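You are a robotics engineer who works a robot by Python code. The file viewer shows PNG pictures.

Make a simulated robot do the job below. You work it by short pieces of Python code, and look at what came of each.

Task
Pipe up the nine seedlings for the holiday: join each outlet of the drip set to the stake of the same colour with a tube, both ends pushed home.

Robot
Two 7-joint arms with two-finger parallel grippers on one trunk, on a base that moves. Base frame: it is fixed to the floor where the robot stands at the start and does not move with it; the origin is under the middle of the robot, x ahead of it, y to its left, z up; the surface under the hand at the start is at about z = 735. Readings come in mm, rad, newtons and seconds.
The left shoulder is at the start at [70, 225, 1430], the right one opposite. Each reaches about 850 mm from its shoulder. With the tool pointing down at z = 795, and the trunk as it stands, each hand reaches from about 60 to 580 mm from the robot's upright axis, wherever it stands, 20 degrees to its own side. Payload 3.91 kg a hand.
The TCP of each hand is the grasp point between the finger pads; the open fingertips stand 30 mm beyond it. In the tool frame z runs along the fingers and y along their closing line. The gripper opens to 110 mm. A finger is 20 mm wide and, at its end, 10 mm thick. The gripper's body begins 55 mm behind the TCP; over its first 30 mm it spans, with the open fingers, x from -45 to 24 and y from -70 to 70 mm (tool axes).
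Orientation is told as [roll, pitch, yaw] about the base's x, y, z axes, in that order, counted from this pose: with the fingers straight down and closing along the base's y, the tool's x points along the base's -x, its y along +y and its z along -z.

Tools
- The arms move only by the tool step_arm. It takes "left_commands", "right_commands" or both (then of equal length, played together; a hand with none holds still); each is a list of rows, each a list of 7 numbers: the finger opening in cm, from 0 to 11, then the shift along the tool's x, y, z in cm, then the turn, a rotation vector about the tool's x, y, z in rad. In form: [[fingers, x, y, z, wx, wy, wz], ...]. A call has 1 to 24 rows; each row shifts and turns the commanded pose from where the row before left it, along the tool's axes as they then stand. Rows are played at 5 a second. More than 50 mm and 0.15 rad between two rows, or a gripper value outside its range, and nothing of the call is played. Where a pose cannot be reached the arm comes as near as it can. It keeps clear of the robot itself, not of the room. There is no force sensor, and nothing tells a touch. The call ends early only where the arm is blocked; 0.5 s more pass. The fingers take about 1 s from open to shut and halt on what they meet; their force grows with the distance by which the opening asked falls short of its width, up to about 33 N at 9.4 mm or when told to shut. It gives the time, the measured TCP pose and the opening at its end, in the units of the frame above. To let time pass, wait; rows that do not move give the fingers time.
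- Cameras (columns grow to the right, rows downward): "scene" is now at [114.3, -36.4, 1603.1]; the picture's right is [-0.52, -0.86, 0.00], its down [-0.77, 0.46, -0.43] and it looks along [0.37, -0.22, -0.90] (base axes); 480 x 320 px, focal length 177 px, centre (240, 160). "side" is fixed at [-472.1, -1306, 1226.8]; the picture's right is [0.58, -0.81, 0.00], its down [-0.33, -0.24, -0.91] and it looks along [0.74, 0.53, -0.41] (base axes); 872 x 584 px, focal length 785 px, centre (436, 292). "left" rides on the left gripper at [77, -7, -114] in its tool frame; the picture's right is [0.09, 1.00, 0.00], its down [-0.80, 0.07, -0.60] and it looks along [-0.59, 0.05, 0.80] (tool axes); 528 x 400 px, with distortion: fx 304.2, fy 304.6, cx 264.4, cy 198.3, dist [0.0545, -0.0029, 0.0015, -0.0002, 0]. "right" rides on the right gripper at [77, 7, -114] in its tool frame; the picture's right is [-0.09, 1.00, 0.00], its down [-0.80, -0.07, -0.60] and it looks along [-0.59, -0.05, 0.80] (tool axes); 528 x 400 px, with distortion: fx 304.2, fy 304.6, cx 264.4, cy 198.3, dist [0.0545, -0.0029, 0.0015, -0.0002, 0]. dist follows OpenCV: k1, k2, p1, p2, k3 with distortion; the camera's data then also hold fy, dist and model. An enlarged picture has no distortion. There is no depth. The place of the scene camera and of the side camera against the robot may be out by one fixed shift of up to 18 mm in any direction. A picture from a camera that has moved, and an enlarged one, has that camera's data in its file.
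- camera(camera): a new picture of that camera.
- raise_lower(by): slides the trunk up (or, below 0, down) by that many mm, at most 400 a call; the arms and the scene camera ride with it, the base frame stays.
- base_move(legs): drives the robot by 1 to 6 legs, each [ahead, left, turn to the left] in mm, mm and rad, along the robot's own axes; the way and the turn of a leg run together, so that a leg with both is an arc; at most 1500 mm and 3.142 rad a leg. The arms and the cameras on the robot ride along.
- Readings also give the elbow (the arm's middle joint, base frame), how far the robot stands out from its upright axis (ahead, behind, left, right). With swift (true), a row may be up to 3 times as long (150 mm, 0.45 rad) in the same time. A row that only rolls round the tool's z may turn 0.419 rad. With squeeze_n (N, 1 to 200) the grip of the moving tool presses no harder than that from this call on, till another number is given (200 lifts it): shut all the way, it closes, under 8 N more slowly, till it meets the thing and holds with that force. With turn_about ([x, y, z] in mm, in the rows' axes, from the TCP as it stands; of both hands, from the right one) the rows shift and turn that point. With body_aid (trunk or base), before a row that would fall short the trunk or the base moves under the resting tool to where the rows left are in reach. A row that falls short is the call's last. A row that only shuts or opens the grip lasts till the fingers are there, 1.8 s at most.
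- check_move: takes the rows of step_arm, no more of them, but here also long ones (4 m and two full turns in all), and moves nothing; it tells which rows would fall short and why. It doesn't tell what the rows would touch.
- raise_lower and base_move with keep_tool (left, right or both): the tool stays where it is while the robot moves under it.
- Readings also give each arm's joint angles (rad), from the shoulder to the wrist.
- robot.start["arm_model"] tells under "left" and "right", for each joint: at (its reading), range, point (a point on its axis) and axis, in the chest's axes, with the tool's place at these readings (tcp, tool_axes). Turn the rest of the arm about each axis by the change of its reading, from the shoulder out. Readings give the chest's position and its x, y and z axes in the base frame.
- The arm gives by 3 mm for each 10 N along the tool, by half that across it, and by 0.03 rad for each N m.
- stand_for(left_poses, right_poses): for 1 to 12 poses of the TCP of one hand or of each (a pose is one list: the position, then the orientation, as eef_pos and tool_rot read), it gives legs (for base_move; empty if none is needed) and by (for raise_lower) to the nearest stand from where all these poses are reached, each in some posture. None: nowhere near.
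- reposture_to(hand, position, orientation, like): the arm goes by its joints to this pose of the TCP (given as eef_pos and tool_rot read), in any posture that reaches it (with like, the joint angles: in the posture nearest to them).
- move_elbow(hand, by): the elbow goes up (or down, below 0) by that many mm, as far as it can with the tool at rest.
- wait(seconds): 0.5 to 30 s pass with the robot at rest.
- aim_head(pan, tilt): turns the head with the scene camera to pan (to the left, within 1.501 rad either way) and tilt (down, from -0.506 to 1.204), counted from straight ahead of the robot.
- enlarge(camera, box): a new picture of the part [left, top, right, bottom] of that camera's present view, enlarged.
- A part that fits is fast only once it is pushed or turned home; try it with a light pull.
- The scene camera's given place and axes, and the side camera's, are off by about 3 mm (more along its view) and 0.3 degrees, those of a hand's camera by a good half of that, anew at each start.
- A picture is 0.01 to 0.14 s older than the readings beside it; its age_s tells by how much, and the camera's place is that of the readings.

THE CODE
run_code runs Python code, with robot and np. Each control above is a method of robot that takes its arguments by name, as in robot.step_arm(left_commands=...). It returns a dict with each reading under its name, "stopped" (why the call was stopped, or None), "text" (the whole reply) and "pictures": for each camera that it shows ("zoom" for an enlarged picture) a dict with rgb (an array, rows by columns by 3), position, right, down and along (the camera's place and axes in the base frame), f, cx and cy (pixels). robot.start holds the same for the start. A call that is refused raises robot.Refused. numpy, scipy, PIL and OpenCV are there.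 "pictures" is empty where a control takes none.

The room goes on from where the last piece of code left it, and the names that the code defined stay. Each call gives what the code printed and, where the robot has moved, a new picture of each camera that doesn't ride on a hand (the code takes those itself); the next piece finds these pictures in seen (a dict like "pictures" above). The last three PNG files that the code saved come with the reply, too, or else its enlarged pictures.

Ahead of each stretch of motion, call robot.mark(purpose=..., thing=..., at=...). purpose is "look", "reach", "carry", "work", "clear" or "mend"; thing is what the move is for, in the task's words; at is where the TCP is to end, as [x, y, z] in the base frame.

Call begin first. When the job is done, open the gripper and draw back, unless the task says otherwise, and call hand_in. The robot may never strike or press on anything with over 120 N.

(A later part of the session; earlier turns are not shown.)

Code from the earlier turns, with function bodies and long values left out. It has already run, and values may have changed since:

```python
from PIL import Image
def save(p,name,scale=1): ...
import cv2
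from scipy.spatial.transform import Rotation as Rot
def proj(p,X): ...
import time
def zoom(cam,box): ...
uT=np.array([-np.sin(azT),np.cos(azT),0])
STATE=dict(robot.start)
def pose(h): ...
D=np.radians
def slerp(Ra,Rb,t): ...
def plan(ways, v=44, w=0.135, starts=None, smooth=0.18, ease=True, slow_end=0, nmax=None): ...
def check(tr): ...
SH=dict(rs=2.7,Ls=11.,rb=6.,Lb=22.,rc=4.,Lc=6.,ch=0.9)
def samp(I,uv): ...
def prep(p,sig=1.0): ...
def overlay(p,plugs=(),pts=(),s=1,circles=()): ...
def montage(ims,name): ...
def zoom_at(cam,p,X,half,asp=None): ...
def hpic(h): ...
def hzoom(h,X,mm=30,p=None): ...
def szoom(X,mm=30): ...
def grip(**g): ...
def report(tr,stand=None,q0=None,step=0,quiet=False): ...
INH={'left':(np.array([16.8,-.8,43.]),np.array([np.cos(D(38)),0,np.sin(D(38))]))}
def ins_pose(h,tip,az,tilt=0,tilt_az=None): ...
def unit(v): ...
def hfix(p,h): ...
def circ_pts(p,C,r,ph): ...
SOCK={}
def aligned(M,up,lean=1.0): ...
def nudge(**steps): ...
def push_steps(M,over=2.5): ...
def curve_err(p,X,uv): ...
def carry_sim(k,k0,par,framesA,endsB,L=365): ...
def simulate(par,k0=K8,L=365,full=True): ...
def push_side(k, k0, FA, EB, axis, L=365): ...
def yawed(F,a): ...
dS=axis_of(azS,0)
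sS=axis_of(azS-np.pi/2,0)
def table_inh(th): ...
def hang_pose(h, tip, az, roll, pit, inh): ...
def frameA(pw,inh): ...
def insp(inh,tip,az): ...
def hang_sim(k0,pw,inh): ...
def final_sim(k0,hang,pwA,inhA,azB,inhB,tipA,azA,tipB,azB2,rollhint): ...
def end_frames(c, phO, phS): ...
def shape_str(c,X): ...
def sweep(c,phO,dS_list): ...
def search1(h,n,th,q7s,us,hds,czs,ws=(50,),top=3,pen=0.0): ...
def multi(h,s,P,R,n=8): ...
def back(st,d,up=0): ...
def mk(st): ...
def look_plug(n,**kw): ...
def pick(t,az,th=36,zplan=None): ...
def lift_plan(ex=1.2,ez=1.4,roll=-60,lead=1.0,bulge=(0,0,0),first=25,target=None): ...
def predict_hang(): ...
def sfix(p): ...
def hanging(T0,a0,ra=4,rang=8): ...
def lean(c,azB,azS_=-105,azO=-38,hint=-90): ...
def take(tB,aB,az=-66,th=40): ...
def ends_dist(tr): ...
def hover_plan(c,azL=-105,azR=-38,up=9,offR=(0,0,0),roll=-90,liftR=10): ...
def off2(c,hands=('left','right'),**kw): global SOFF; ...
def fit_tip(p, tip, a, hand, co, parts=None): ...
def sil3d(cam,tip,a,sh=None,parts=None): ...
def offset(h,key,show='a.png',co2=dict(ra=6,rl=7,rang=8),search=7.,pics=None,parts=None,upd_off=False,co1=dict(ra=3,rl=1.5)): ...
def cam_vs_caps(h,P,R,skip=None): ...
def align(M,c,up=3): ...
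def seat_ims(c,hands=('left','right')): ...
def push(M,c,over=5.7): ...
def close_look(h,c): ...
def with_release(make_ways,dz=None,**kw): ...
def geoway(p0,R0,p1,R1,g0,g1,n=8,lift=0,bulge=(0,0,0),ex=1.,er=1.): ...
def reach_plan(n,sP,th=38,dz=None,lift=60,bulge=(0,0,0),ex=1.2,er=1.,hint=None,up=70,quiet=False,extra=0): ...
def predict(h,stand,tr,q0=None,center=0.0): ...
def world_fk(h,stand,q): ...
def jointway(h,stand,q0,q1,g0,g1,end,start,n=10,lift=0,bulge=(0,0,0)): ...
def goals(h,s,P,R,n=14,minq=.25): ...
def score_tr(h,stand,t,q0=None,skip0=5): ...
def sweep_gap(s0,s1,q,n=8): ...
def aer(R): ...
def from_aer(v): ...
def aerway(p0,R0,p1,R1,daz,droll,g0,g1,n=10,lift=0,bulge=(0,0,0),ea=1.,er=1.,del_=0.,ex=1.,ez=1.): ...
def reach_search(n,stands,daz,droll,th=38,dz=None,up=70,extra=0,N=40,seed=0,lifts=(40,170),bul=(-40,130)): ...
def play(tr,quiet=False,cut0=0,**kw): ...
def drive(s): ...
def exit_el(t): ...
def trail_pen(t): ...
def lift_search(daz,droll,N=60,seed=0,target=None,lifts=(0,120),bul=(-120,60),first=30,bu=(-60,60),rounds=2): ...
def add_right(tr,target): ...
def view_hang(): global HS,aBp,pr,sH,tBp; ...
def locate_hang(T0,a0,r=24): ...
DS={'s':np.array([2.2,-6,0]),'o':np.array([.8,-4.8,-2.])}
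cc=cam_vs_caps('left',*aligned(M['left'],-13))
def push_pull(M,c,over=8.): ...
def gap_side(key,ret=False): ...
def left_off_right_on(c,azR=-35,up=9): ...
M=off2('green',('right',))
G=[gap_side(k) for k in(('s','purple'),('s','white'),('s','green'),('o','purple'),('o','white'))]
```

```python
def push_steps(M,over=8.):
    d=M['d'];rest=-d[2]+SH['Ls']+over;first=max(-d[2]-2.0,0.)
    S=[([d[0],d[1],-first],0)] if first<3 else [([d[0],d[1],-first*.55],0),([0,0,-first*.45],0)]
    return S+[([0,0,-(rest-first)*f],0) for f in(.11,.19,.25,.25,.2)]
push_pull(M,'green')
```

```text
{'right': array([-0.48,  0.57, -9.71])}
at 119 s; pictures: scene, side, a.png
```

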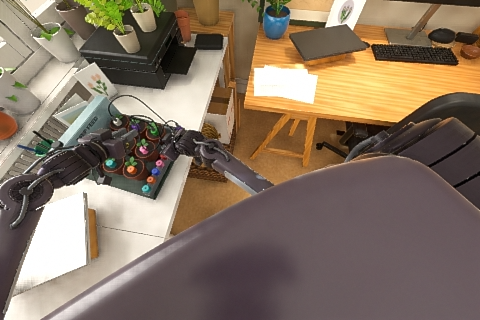

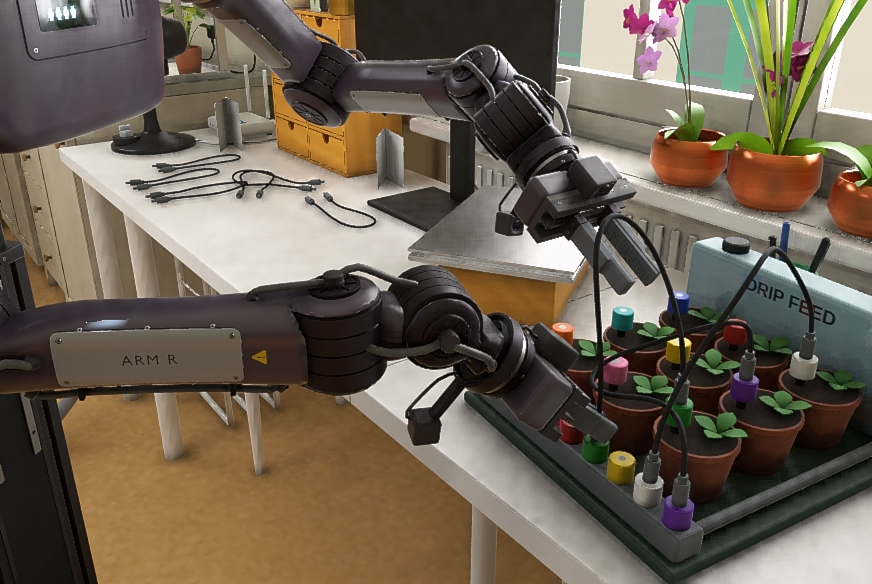

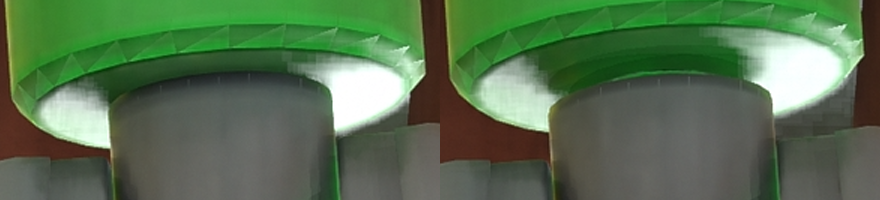

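```python
hpic('right');print(np.degrees(Rot.from_matrix(pose('right')[1]@M['right']['R'].T).as_rotvec()),pose('right')[0]-M['right']['P']-M['right']['d'],STATE['right_gripper_width'],STATE['clock'])
print({k:v for k,v in STATE.items() if 'joint' not in k and 'model' not in k and k!='pictures'})
g=gap_side(('o','green'));print(g[:2]);montage([close_look('right','green'),g[2]],'a.png')
```

```text
[-0.03  0.37 -0.12] [-0.48  0.57 -9.71] 11.8 119.2
{'stopped': None, 'text': 'clock: 0.0\nleft_eef_pos: [484.7, 129.7, 928.6]\nleft_tool_rot: [0.0, 0.002, 0.001]\nleft_gripper_width: 109.7\nleft_joint angles: [0.133, -0.03, -0.23, 1.45, 0.024, -1.585, 0.208]\nleft_elbow: [129.0, 210.8, 1136.6]\nright_eef_pos: [437.7, -264.2, 937.4]\nright_tool_rot: [0.0, 0.001, 0.0]\nright_gripper_width: 109.9\nright_joint angles: [-0.044, 0.005, 0.066, 1.67, 0.169, -1.625, -0.236]\nright_elbow: [75.7, -228.8, 1132.9]\ntrunk travel left (down, up): [-925.0, 15.0]\nrobot x, y, heading: [-0.5, -0.2, 0.001]\nstands out: [528.0, 265.0, 281.0, 335.0]\nchest position: [4.5, -0.3, 1430.1]\nchest axes: [[1.0, 0.0, -0.0031], [0.0, 1.0, 0.0004], [0.0031, -0.0004, 1.0]]\nhead pan, tilt: [-0.541, 1.124]', 'clock': 119.2, 'left_eef_pos': [195.9, -1055.7, 942.7], 'left_tool_rot': [-0.004, -1.001, -1.879], 'left_gripper_width': 26.8, 'left_elbow': [321.8, -558.0, 1041.9], 'right_eef_pos': [np.float64(102.98565193634684), np.float64(-1069.0350478246305), np.float64(824.4564527144105)], 'right_tool_rot': [np.float64(-0.004274387211250841), np.float64(-0.8675024442452516), np.float64(-0.6057063504448045)], 'right_gripper_width': 11.8, 'right_elbow': [-274.9, -732.7, 954.6], 'trunk travel left (down, up)': [-746.0, 194.0], 'robot x, y, heading': [-125.9, -559.9, -1.185], 'stands out': [621.0, 265.0, 501.0, 282.0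], 'chest position': [-126.2, -563.2, 1251.5], 'chest axes': [[0.3739, -0.9275, -0.0041], [0.9275, 0.3739, -0.0012], [0.0026, -0.0033, 1.0]], 'head pan, tilt': [-0.541, 1.124], 'stopped in row 6 (left hand)': "the arm was blocked (arm near the robot's body); the commanded pose is now the measured one"}
(np.float64(1.0500000000000025), 34)
at 119 s; pictures: a.png
```

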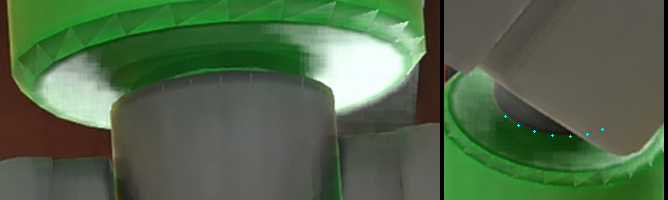

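```python
def rim_gap(h):
    # millimetres between the cap's near edge and the plug's near rim, in the hand's picture (a relative gauge)
    hp=hpic(h);P,R=pose(h);tip=P+R@INH[h][0];a=R@INH[h][1];z=hzoom(h,tip-a*11,10,p=hp);n=unit((z['position']-tip)-a*((z['position']-tip)@a))
    u=proj(z,tip-a*10.6+n*6.35)[0];mm=z['f']/((tip-z['position'])@z['along']);d=unit(proj(z,tip+n*6.35)[0]-u);ds=np.arange(-2*mm,7*mm,.25)
    C=np.mean([samp(prep(z),u+d*ds[:,None]+np.array([-d[1],d[0]])*k) for k in(-4,-2,0,2,4)],0);g=np.linalg.norm(C[4:]-C[:-4],axis=1);ds=ds[2:-2]/mm
    from scipy.signal import find_peaks
    pk,_=find_peaks(g,height=2.0,distance=8);return [(round(float(ds[i]),2),int(g[i])) for i in pk]
robot.mark(purpose='work',thing='push the outlet end home (green)',at=[float(v) for v in pose('right')[0]-[0,0,1.3]])
ims=[];ax=pose('right')[1][:,1]
for i in range(4):
    r=nudge(right=[([0,0,-3.],0)]);time.sleep(.3);ims.append(close_look('right','green')[:,50:390]);print(-3*(i+1),'%.2f'%np.degrees(Rot.from_matrix(pose('right')[1]@M['right']['R'].T).as_rotvec()@ax),round(gap_side(('o','green'))[0],2),rim_gap('right'),r['text'][-80:].replace('\n','|'))
montage(ims,'a.png')
```

```text
-3 0.02 1.8 [(-0.93, 7), (-0.61, 6), (-0.32, 12), (0.2, 3), (0.44, 30), (0.66, 29), (1.0, 2), (1.35, 3), (1.75, 3), (3.07, 19), (3.31, 28), (3.77, 4), (4.47, 7), (4.71, 15), (5.05, 4)] 0.9275, 0.3738, -0.001], [0.0022, -0.0029, 1.0]]|head pan, tilt: [-0.541, 1.124]
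-6 -0.33 1.8 [(-0.93, 7), (-0.67, 6), (-0.32, 12), (0.2, 2), (0.4, 30), (0.66, 30), (1.4, 3), (1.59, 3), (3.01, 19), (3.25, 27), (3.66, 4), (4.05, 2), (4.38, 7), (4.64, 15), (4.99, 4)] .9275, 0.3738, -0.0007], [0.0017, -0.0023, 1.0]]|head pan, tilt: [-0.541, 1.124]
-9 -0.62 1.8 [(-0.93, 7), (-0.67, 6), (-0.32, 13), (0.37, 27), (0.61, 25), (0.98, 3), (1.4, 4), (1.85, 2), (2.92, 21), (3.16, 25), (3.6, 5), (4.29, 6), (4.53, 14), (4.88, 4)] .9275, 0.3738, -0.0006], [0.0013, -0.0017, 1.0]]|head pan, tilt: [-0.541, 1.124]
-12 -0.86 0.9 [(-0.91, 7), (-0.63, 9), (-0.41, 6), (-0.24, 21), (0.85, 8), (1.33, 5), (2.03, 19), (2.27, 26), (2.57, 4), (3.4, 9), (3.62, 17), (3.97, 4)] .9275, 0.3739, -0.0005], [0.0011, -0.0013, 1.0]]|head pan, tilt: [-0.541, 1.124]
at 121 s; pictures: scene, side, a.png
```

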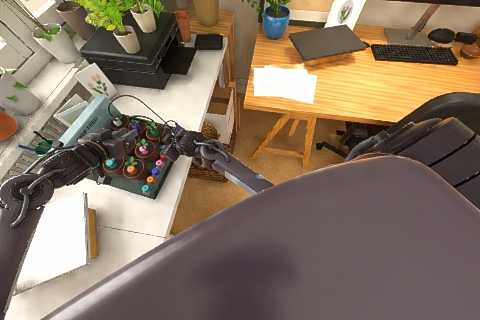

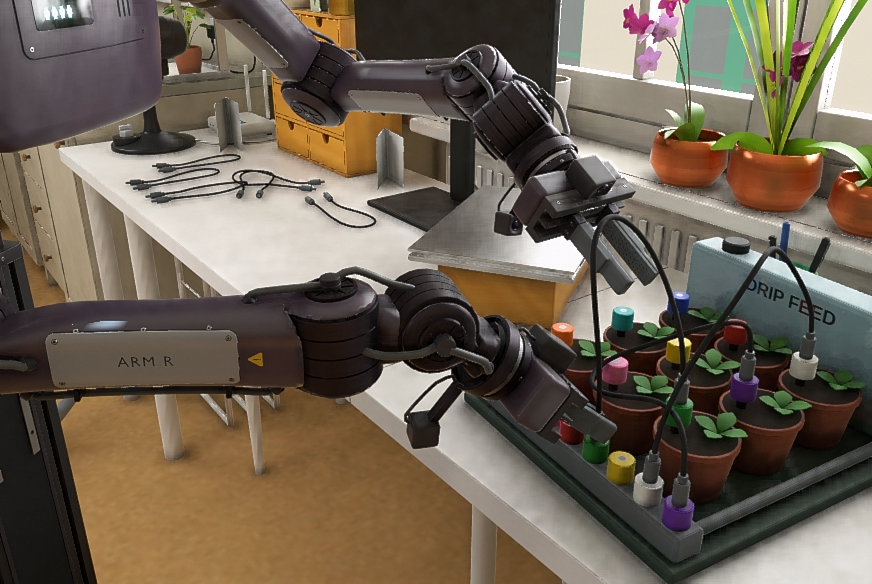

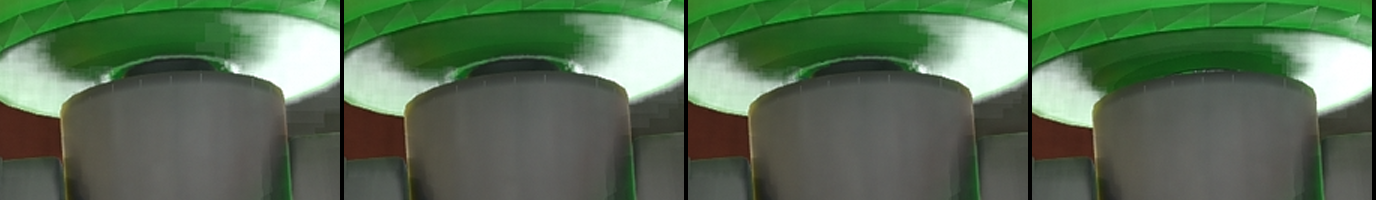

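```python
ims=[];cum=-12
def step_show(dz,h='right',c='green'):
    global cum
    cum+=dz;nudge(**{h:[([0,0,dz],0)]});time.sleep(.4);ims.append(close_look(h,c)[:,90:350]);pk=[p for p in rim_gap(h) if p[1]>10]
    print(cum,'%.2f'%np.degrees(Rot.from_matrix(pose(h)[1]@M[h]['R'].T).as_rotvec()@ax),round(gap_side(('o' if h=='right' else 's',c))[0],2),pk,STATE['clock'])
step_show(-2.5)
for dz in(5,5,2.5,2): step_show(dz)
montage(ims,'a.png')
```

```text
-14.5 -0.78 -0.2 [(-0.32, 11), (0.74, 20), (0.96, 25), (2.33, 15)] 121.5
-9.5 -0.43 0.25 [(0.79, 21), (0.98, 27), (2.35, 16)] 121.9
-4.5 0.03 -0.2 [(0.87, 21), (1.07, 30), (2.46, 18)] 122.4
-2.0 0.23 -0.1 [(0.96, 19), (1.16, 26), (2.55, 16)] 122.8
0.0 0.22 0.9 [(-0.32, 15), (2.12, 19), (2.36, 26), (3.75, 19)] 123.3
at 123 s; pictures: scene, side, a.png
```

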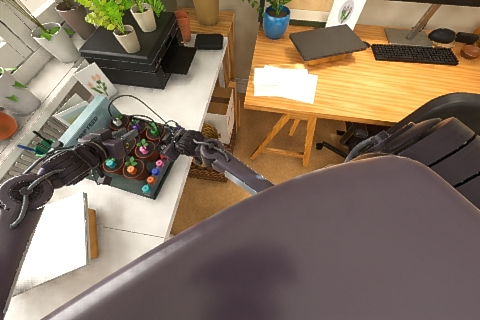

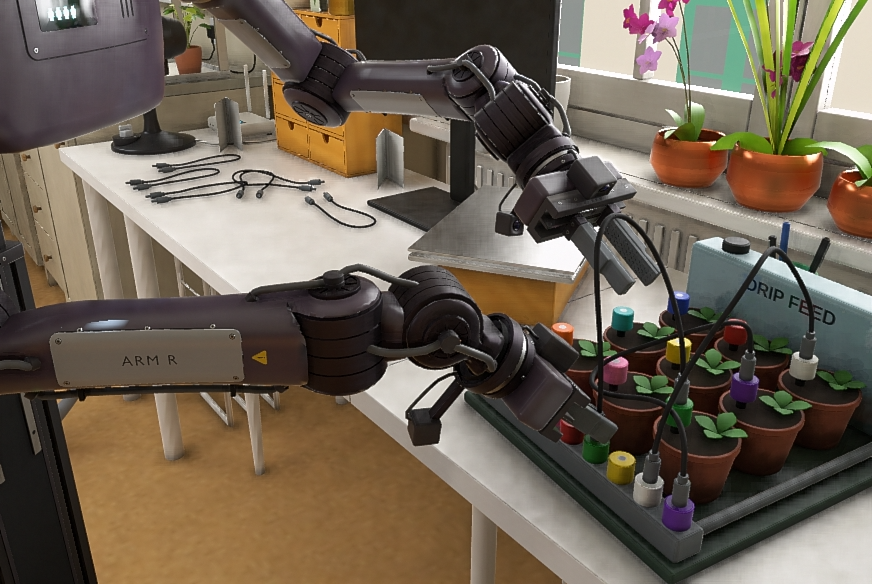

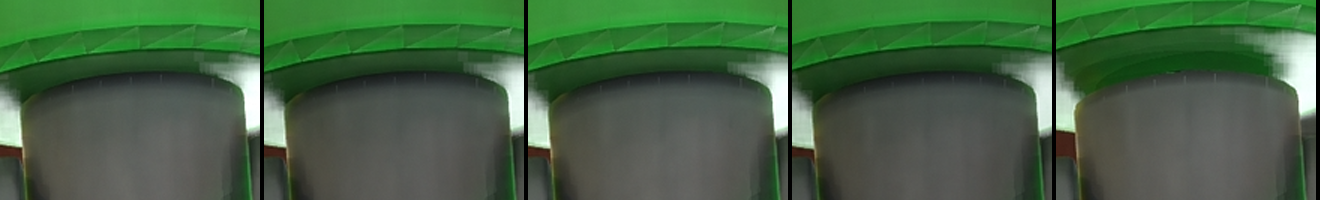

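```python
import inspect, types
names=[k for k,v in globals().items() if isinstance(v,types.FunctionType)]
ims=[]
for key in [('o','green'),('o','white'),('o','purple'),('s','green'),('s','white'),('s','purple')]:
    g,sc,im=gap_side(key);print(key,round(g,2),sc);ims.append(im)
Image.fromarray(np.concatenate([np.concatenate(ims[:3],1),np.concatenate(ims[3:],1)],0)).resize((1320,800),Image.BICUBIC).save('a.png')
hp=hpic('right');save(hp,'b.png',2)
s=szoom(SOCK['o','red']+[0,0,90],220);save(s,'c.png')
print(STATE['right_eef_pos'],STATE['right_gripper_width'],M['right']['P']+M['right']['d'])
```

```text
('o', 'green') 0.9 33
('o', 'white') 0.3 66
('o', 'purple') -0.2 34
('s', 'green') -0.15 33
('s', 'white') -0.1 114
('s', 'purple') 0.0 33
[np.float64(103.79553435078549), np.float64(-1068.9536028823445), np.float64(823.8054292516844)] 11.8 [  103.46 -1069.6    834.17]
at 123 s; pictures: a.png, b.png, c.png
```

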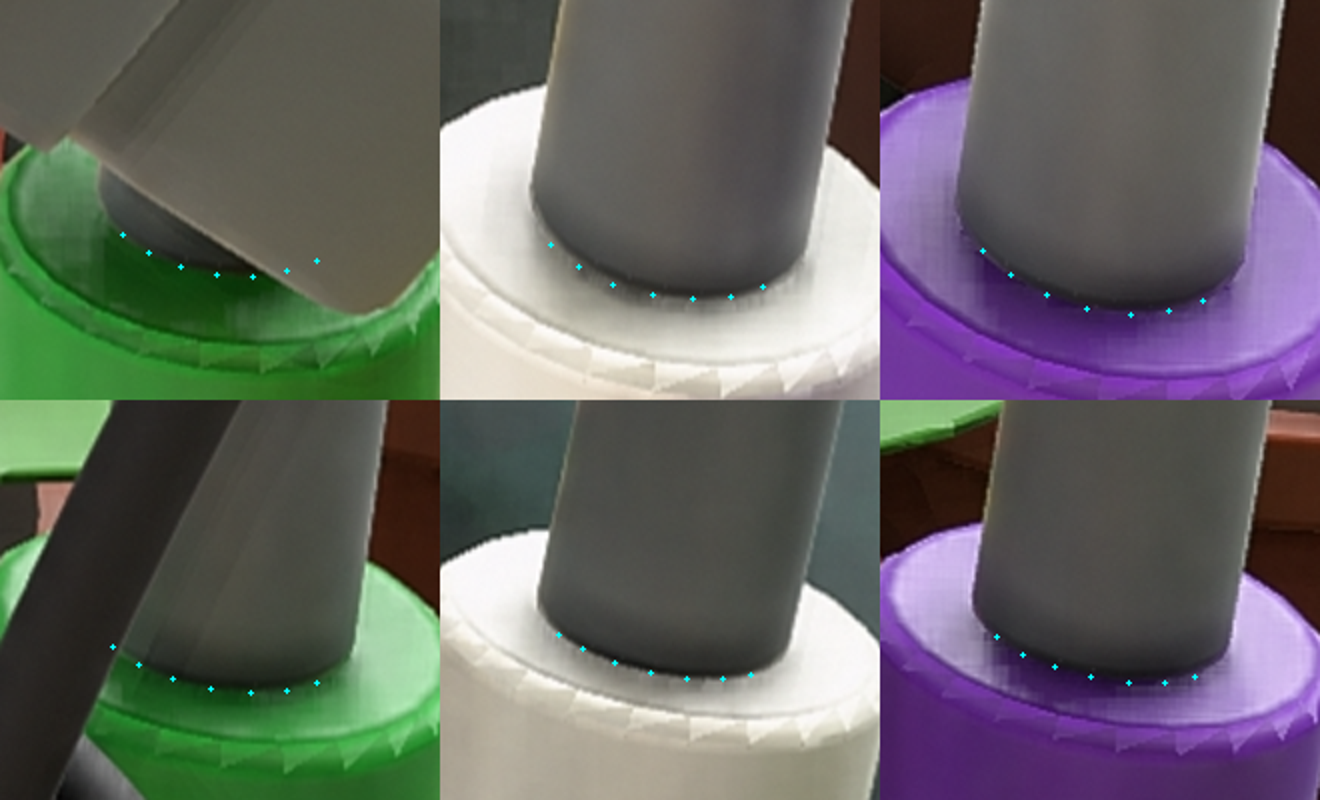

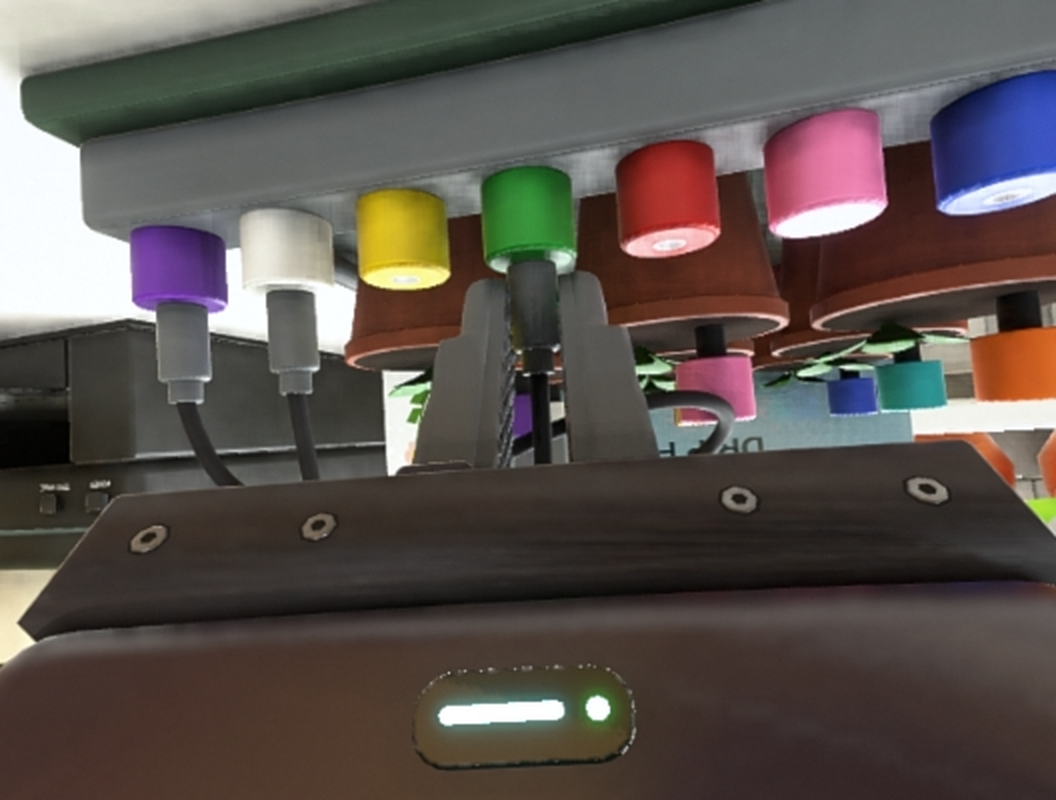

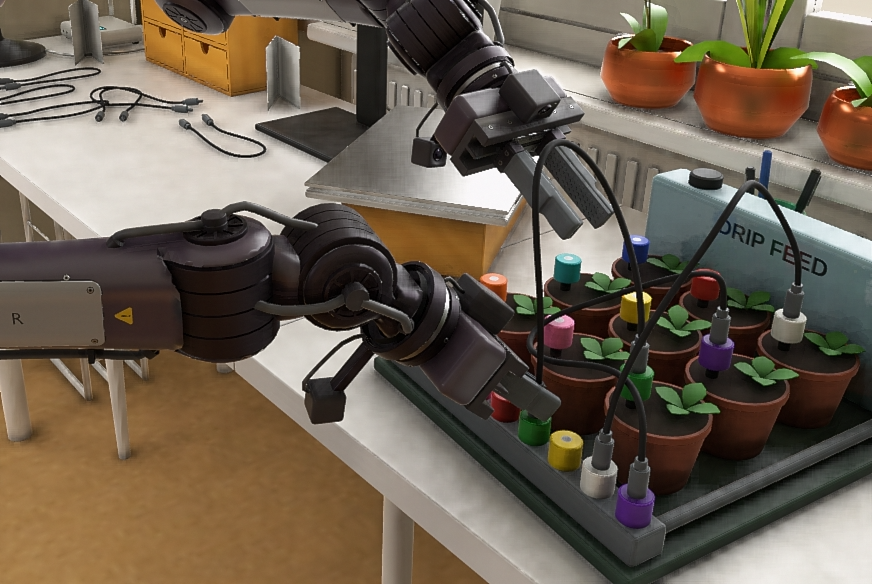

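```python
def inh_now(h):
    hpic(h);P,R=pose(h);tip=P+R@INH[h][0];a=R@INH[h][1];z=hzoom(h,tip-a*16,22)
    return z,P,R
z0,P0,R0=inh_now('right')
robot.mark(purpose='work',thing='push the tube end home (green outlet)',at=[float(v) for v in pose('right')[0]-[0,0,2]])
nudge(right=[([0,0,-5.5],0),([0,0,-5],0),([0,0,-4],0)]);time.sleep(.4);print('pushed',gap_side(('o','green'))[:2],pose('right')[0])
nudge(right=[([0,0,5.5],0),([0,0,5],0)]);time.sleep(.4);print('eased',gap_side(('o','green'))[:2],pose('right')[0]);cum=-4
z1,P1,R1=inh_now('right');s1=szoom(SOCK['o','green']+[0,0,15],30)
robot.mark(purpose='clear',thing='tube end in the green outlet',at=[float(v) for v in pose('right')[0]])
grip(right=20);time.sleep(.4);z2,P2,R2=inh_now('right');s2=szoom(SOCK['o','green']+[0,0,15],30)
print('open',gap_side(('o','green'))[:2],pose('right')[0],STATE['right_gripper_width'])
montage([z0['rgb'],z1['rgb'],z2['rgb']],'a.png');montage([s1['rgb'],s2['rgb']],'b.png')
```

```text
pushed (np.float64(0.35000000000000164), 30) [  100.8 -1069.9   824.1]
eased (np.float64(-0.09999999999999876), 27) [  101.3 -1070.2   824.4]
open (np.float64(-0.44999999999999907), 14) [  102.62 -1068.2    820.52] 19.7
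at 127 s; pictures: scene, side, a.png, b.png
```

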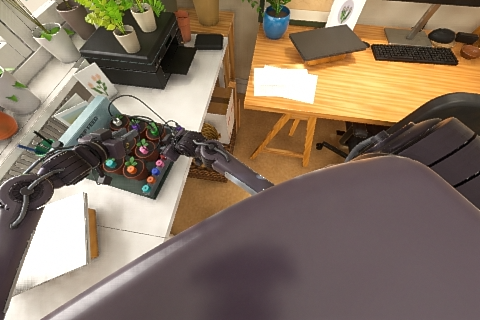

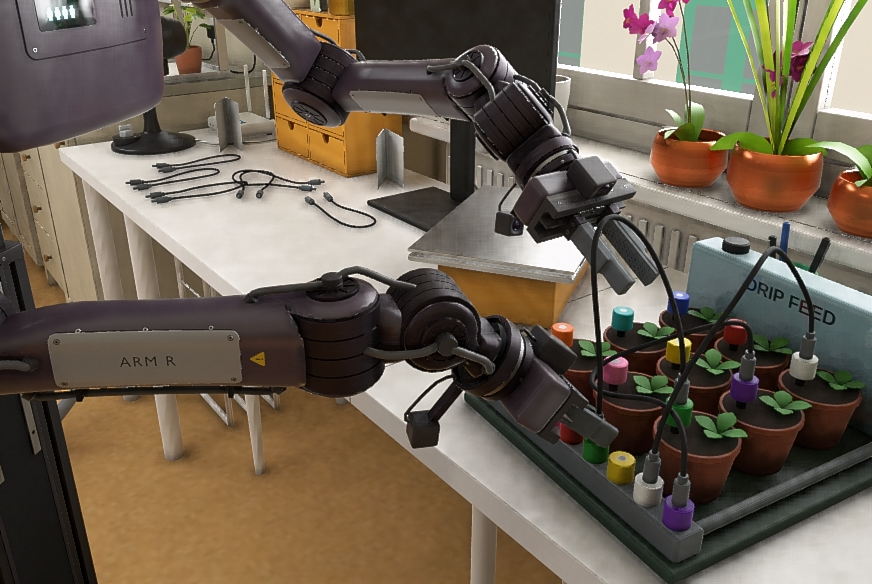

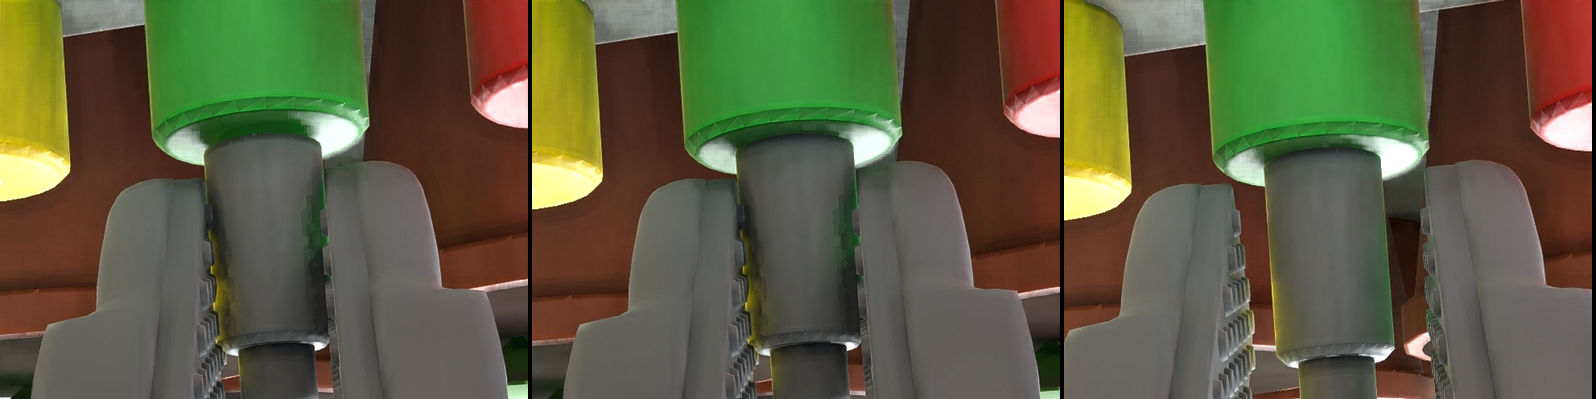

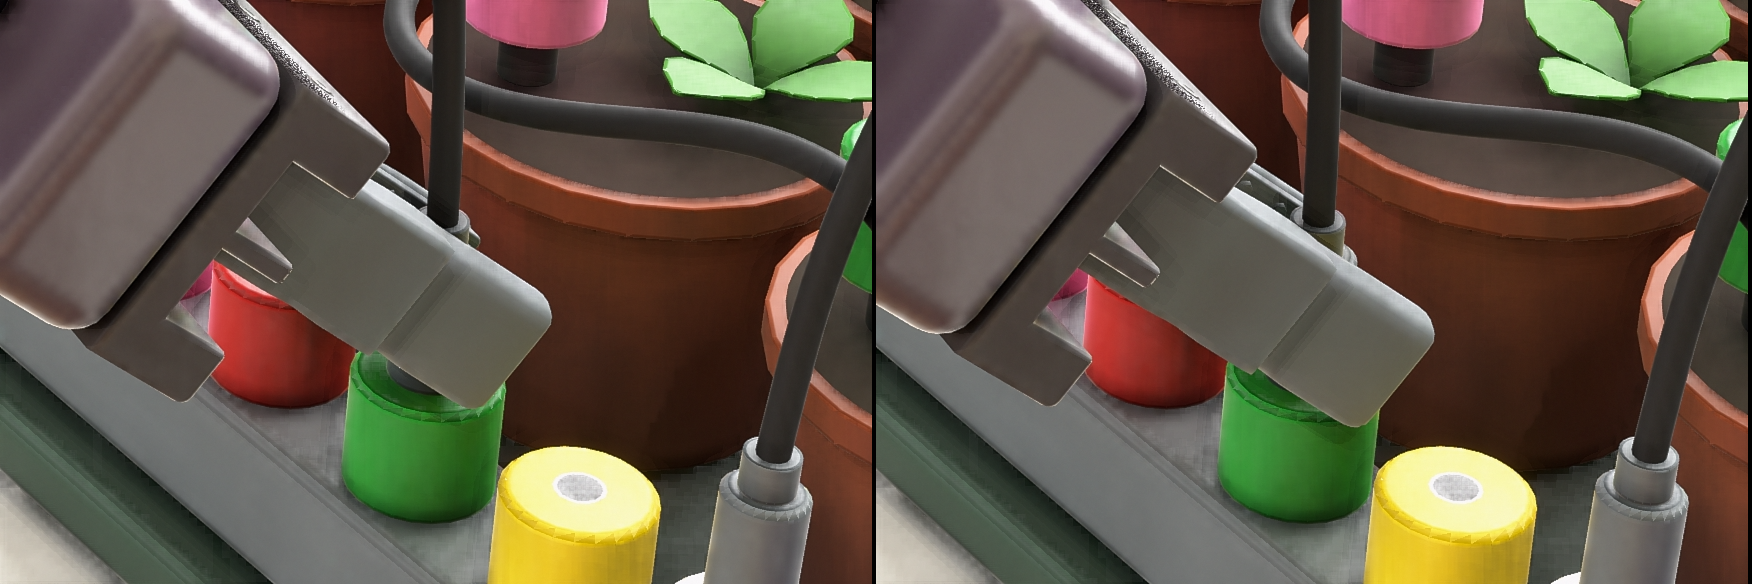

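```python
def shift_of(a,b,box,r=40):
    x0,y0,x1,y1=box;A=a[y0:y1,x0:x1].astype(np.float32);Bp=np.pad(b,((r,r),(r,r),(0,0)),mode='edge')[y0:y1+2*r,x0:x1+2*r].astype(np.float32)
    c=cv2.matchTemplate(Bp,A,cv2.TM_CCOEFF_NORMED);j,i=np.unravel_index(c.argmax(),c.shape)
    def sub(m,z,p): return .5*(m-p)/(m-2*z+p+1e-9)
    if 0<j<2*r and 0<i<2*r: return np.array([i-r+sub(c[j,i-1],c[j,i],c[j,i+1]),j-r+sub(c[j-1,i],c[j,i],c[j+1,i])]),float(c.max())
    return np.array([i-r,j-r],float),float(c.max())
def zfix(h,box): return zoom(h,box)
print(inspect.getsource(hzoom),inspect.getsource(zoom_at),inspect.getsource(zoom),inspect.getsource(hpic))
print(z0['rgb'].shape)
capbox=(150,70,370,135);plugbox=(215,315,325,375)
for z in(z1,z2): print(shift_of(z0['rgb'],z['rgb'],capbox),shift_of(z0['rgb'],z['rgb'],plugbox))
```

```text
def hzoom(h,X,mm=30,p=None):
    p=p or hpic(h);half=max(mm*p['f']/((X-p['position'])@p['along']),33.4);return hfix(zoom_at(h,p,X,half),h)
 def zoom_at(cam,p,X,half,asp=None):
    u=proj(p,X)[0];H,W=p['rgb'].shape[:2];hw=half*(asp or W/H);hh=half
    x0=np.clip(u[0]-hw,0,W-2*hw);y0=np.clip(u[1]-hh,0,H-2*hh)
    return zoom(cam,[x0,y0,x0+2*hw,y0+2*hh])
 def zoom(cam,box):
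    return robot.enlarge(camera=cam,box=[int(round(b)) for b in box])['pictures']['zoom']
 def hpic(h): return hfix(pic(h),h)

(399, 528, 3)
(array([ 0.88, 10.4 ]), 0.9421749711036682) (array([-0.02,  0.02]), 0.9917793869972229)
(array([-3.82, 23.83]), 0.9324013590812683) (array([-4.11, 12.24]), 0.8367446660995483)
at 127 s; pictures: none, as the robot has not moved
```

```python
robot.mark(purpose='work',thing='try the tube end in the green outlet with a light pull',at=[float(v) for v in pose('right')[0]+[0,0,3]])
nudge(right=[([0,0,1.2],20),([0,0,0],0)]);time.sleep(.5)
hp=hpic('right');P,R=pose('right');u=proj(hp,P+R@INH['right'][0]-R@INH['right'][1]*16)[0];BOX=[u[0]-51,u[1]-39,u[0]+51,u[1]+39]
zr=zoom('right',BOX);ims=[zr['rgb']];print(STATE['right_gripper_width'],shift_of(z1['rgb'],zr['rgb'],capbox),shift_of(z1['rgb'],zr['rgb'],plugbox))
cum=0
for dz in(2,1.5):
    nudge(right=[([0,0,dz],0)]);cum+=dz;time.sleep(.5);z=zoom('right',BOX);ims.append(z['rgb']);a,b=shift_of(zr['rgb'],z['rgb'],capbox),shift_of(zr['rgb'],z['rgb'],plugbox)
    print(cum,a,b,gap_side(('o','green'))[:2])
    if abs(a[0][1]-b[0][1])>4: break
montage(ims,'a.png')
```

```text
11.5 (array([9.03, 5.28]), 0.9081418514251709) (array([ 2.  , 24.28]), 0.760775625705719)
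2 (array([-0.25, -0.06]), 0.9911224842071533) (array([ 0.01, -0.01]), 0.9978139996528625) (np.float64(-0.1499999999999988), 27)
3.5 (array([-0.75, -5.96]), 0.9414119124412537) (array([0.07, 0.  ]), 0.995121955871582) (np.float64(0.4000000000000017), 28)
at 129 s; pictures: scene, side, a.png
```

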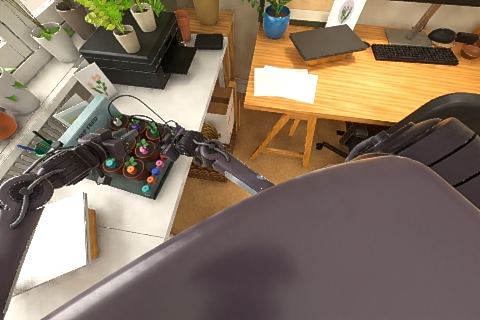

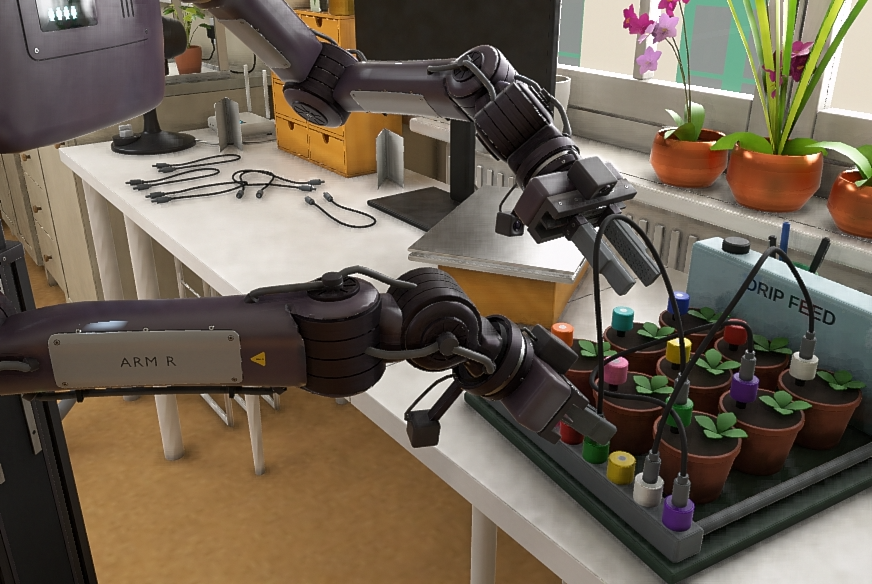

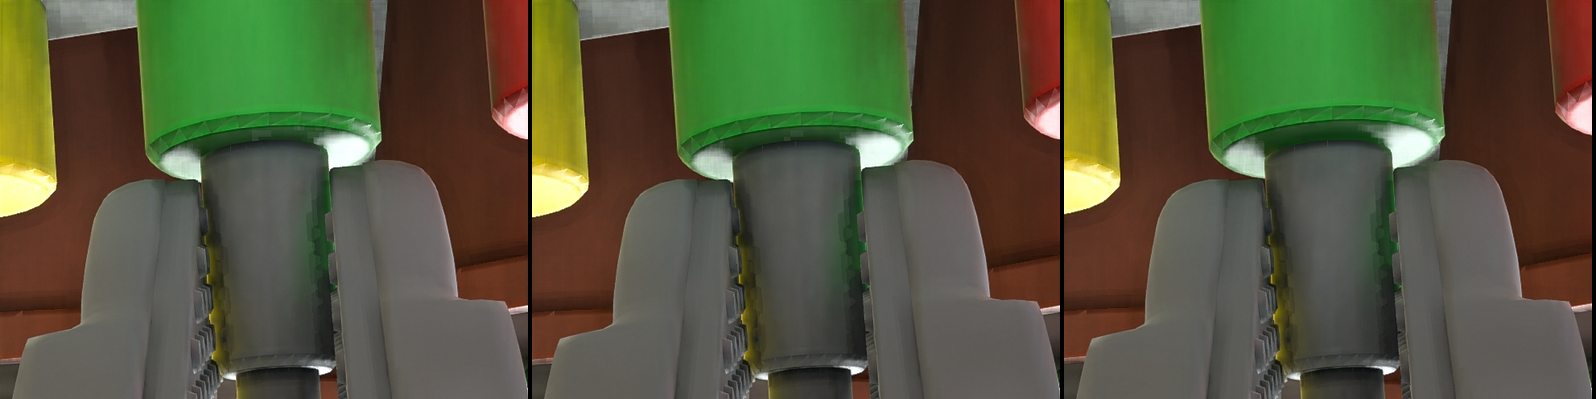

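```python
robot.mark(purpose='work',thing='push the tube end home (green outlet)',at=[float(v) for v in pose('right')[0]-[0,0,1]])
nudge(right=[([0,0,-5],0),([0,0,-5],0),([0,0,-3.5],0)]);cum=-10;time.sleep(.5);z=zoom('right',BOX);ims=[z['rgb']]
print(cum,shift_of(zr['rgb'],z['rgb'],capbox),shift_of(zr['rgb'],z['rgb'],plugbox))
montage(ims+[zr['rgb']],'a.png')
```

```text
-10 (array([-0.36,  1.84]), 0.9594662189483643) (array([0.19, 0.02]), 0.989494264125824)
at 130 s; pictures: scene, side, a.png
```

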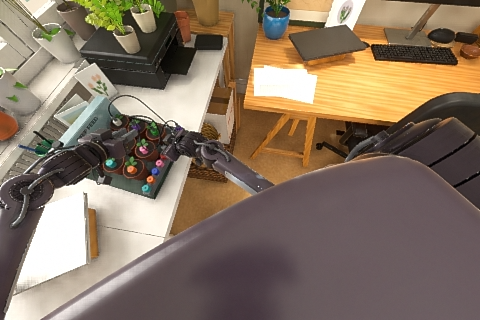

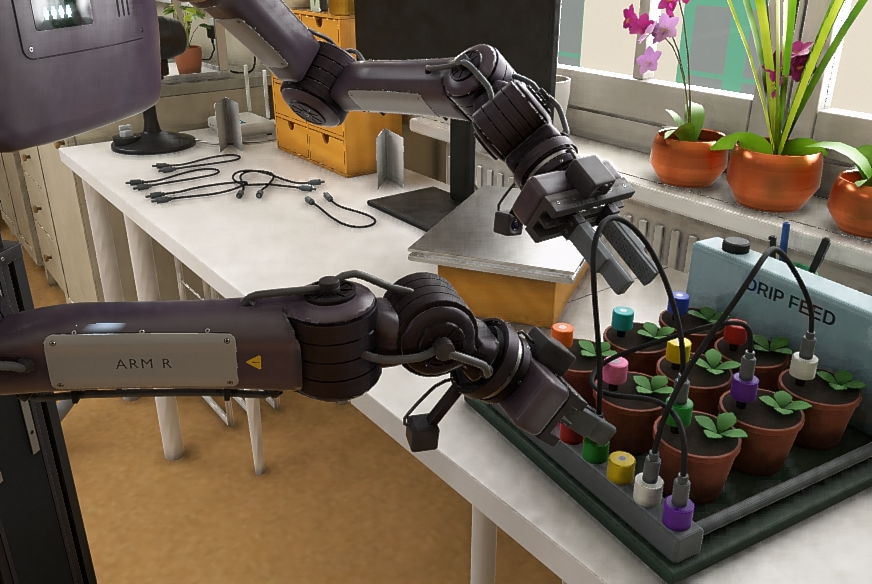

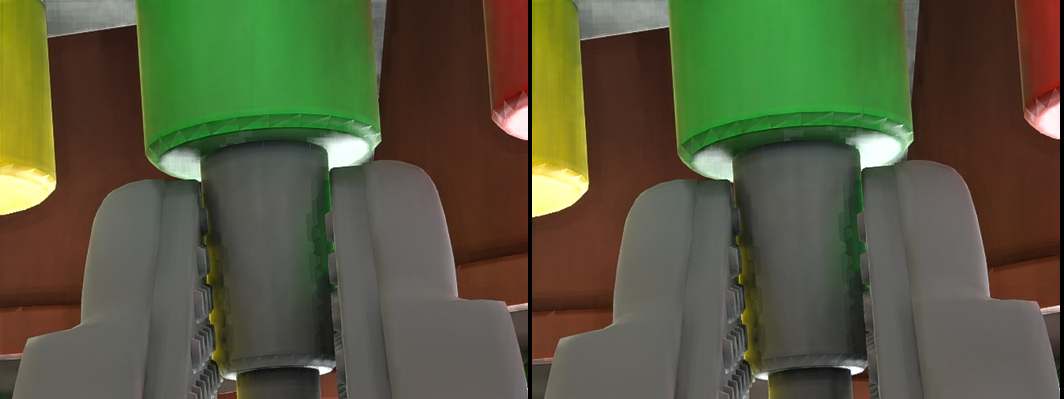

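```python
P,R=pose('right');print(np.degrees(aer(R)),SOCK['o','white']-SOCK['o','green'])
dW=SOCK['o','white']-SOCK['o','green']+[0,0,1.5]
st={'right':(P+[0,0,9.2],R,26.)};p0=st['right'][0];zb=-R[:,2]
t=plan({'right':[(p0+zb*44,R,26),(p0+zb*48+dW*.5,R,26),(p0+dW+zb*44,R,26),(p0+dW,R,26)]},starts=st,v=30,slow_end=1,smooth=.2)['right']
tr={'right':[(P,R,0.),(P+[0,0,4.6],R,0.),(p0,R,0.)]+t};q=report(tr);print(check(tr),cam_vs_caps('right',p0+dW,R))
for p,_,g in tr['right']:
    d=p-p0;print('%.1f %.1f %.1f'%(d@dS,d@sS,d[2]),g)
```

```text
[-35.32 -38.89  -0.23] [-30.26 -63.08   0.  ]
right 10 rows; end q [ 0.15 -0.05 -0.18  1.45 -0.38 -0.73 -0.01] err 0.0 margin 0.34@2 cam 123@6 env 64 pots@0
  arm gap 67@4 end 84
every row is in reach (142.4, ('o', 'yellow'))
0.0 0.0 -9.2 0.0
0.0 0.0 -4.6 0.0
0.0 0.0 0.0 0.0
0.0 0.0 0.0 26.000000000000004
-11.0 -1.9 9.0 26.000000000000004
-32.5 -1.4 26.7 26.000000000000004
-36.4 26.5 30.4 26.000000000000004
-34.4 55.1 29.3 26.000000000000004
-19.1 66.6 16.9 26.000000000000004
-6.6 68.9 6.6 26.000000000000004
-0.3 70.0 1.5 26.000000000000004
at 130 s; pictures: scene, side
```

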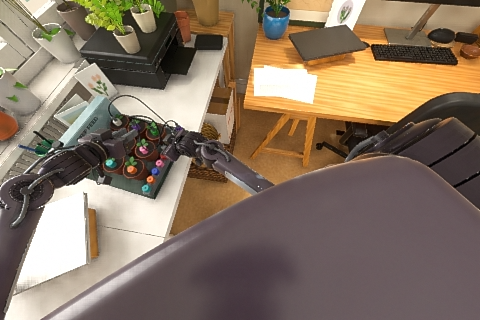

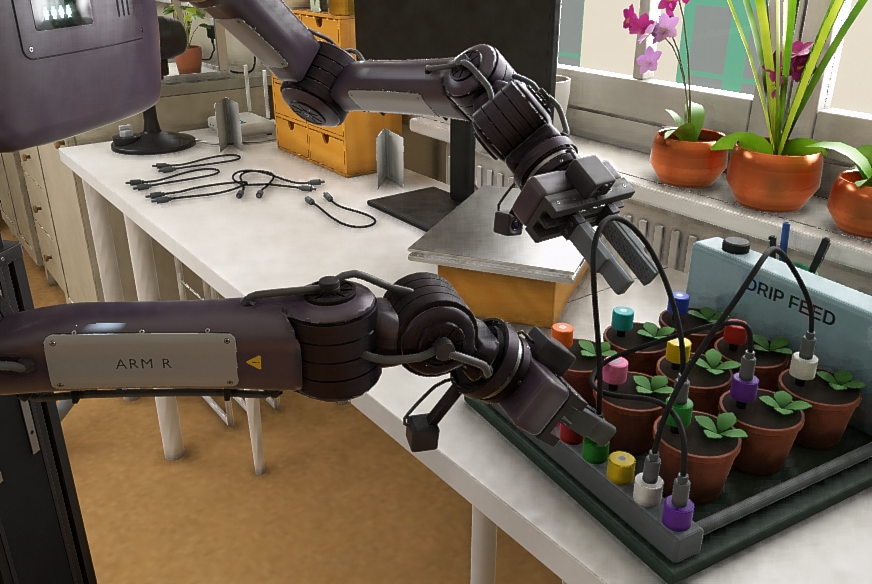

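```python
robot.mark(purpose='mend',thing='tube end in the white outlet, 0.5 mm short',at=[float(v) for v in p0+dW])
play(tr);time.sleep(.4)
hp=hpic('right');zW=zoom('right',BOX);print(shift_of(zr['rgb'],zW['rgb'],plugbox))
ims=[]
for key in [('o','green'),('o','white')]:
    g,sc,im=gap_side(key);print(key,round(g,2),sc);ims.append(im)
montage([zr['rgb'],zW['rgb']],'a.png');montage(ims+[szoom(SOCK['o','white']+[0,0,15],40)['rgb']],'b.png')
```

```text
right 10 rows; err [ 1.66 -1.82 -9.7 ] w 26.8 q [ 0.16 -0.06 -0.19  1.42 -0.36 -0.72 -0.03]
(array([ 1.87, -7.43]), 0.7457423210144043)
('o', 'green') 1.55 4
('o', 'white') -0.85 19
at 133 s; pictures: scene, side, a.png, b.png
```

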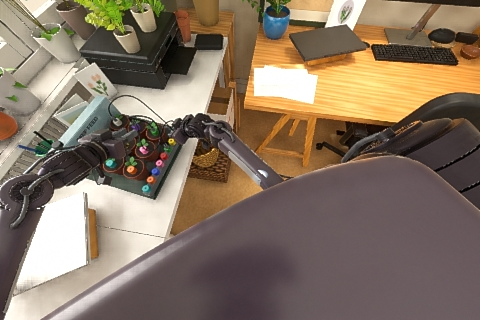

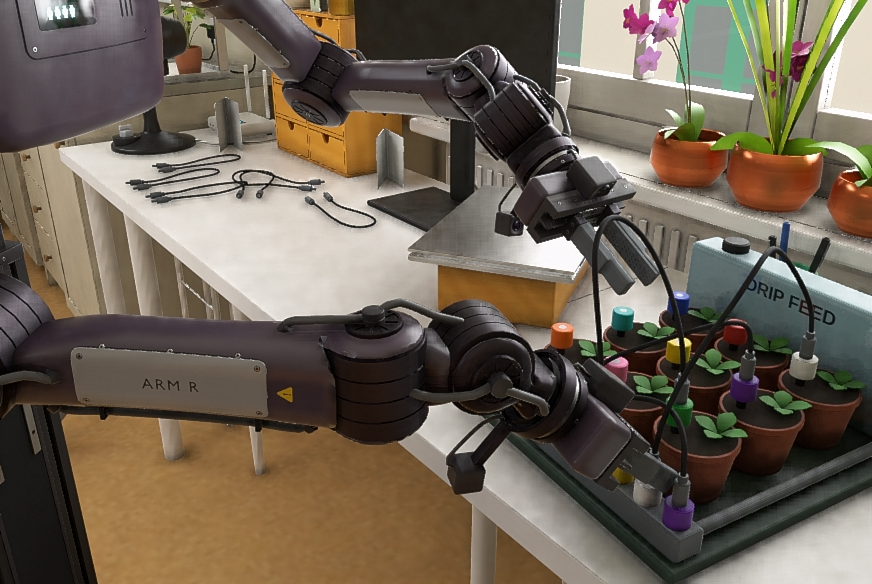

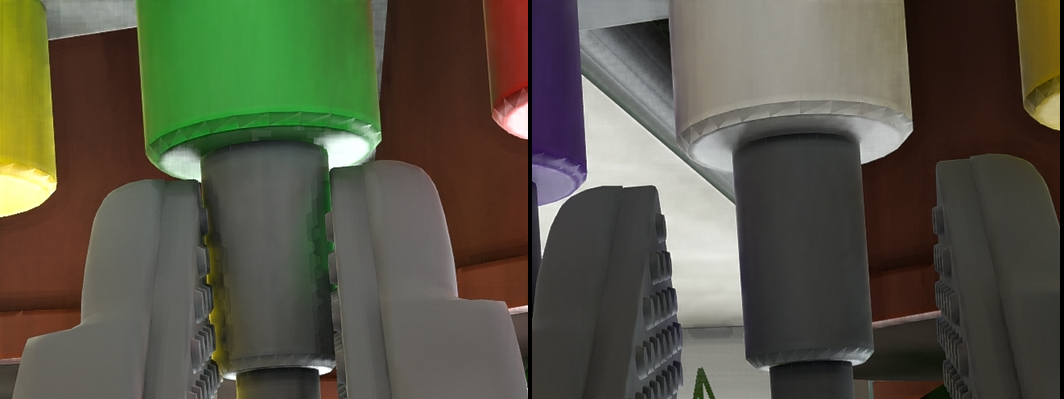

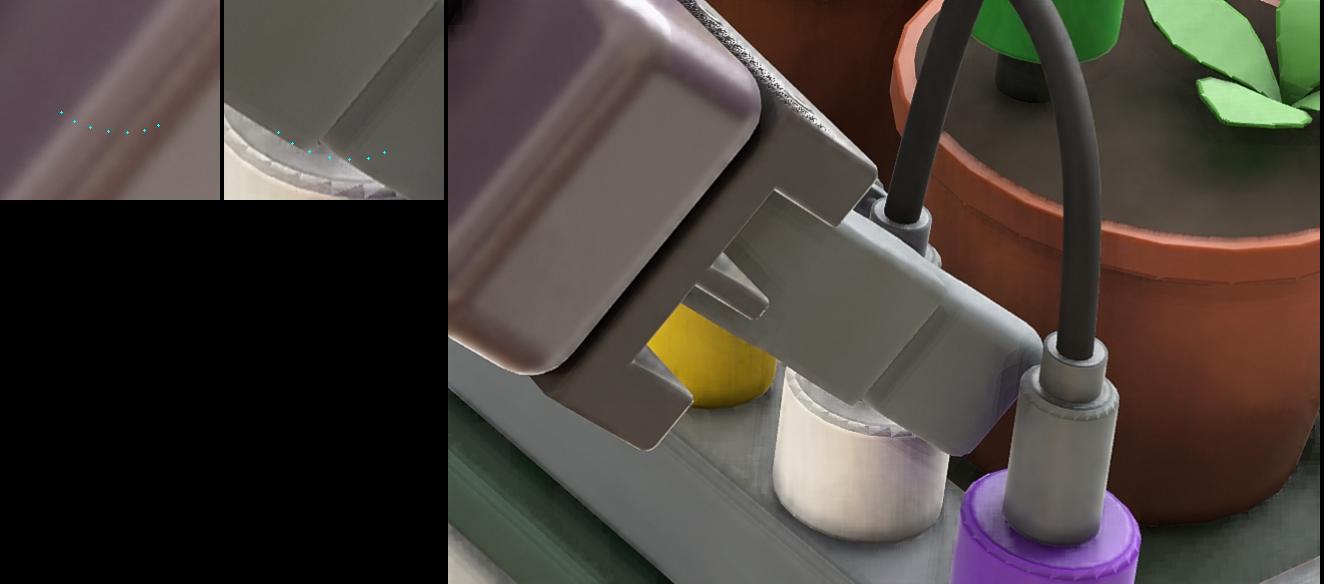

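```python
robot.mark(purpose='work',thing='push the tube end home (white outlet)',at=[float(v) for v in pose('right')[0]-[0,0,1]])
grip(right=0);time.sleep(.4);za=zoom('right',BOX);print(STATE['right_gripper_width'])
nudge(right=[([0,0,-3.5],0),([0,0,-4],0),([0,0,-3],0)]);time.sleep(.5);zb_=zoom('right',BOX)
print(shift_of(za['rgb'],zb_['rgb'],capbox),shift_of(za['rgb'],zb_['rgb'],plugbox),gap_side(('o','white'))[:2])
montage([za['rgb'],zb_['rgb']],'a.png')
```

```text
11.4
(array([-0.85,  2.66]), 0.976894736289978) (array([-0.  ,  0.05]), 0.991466224193573) (np.float64(0.35000000000000164), 72)
at 135 s; pictures: scene, side, a.png
```

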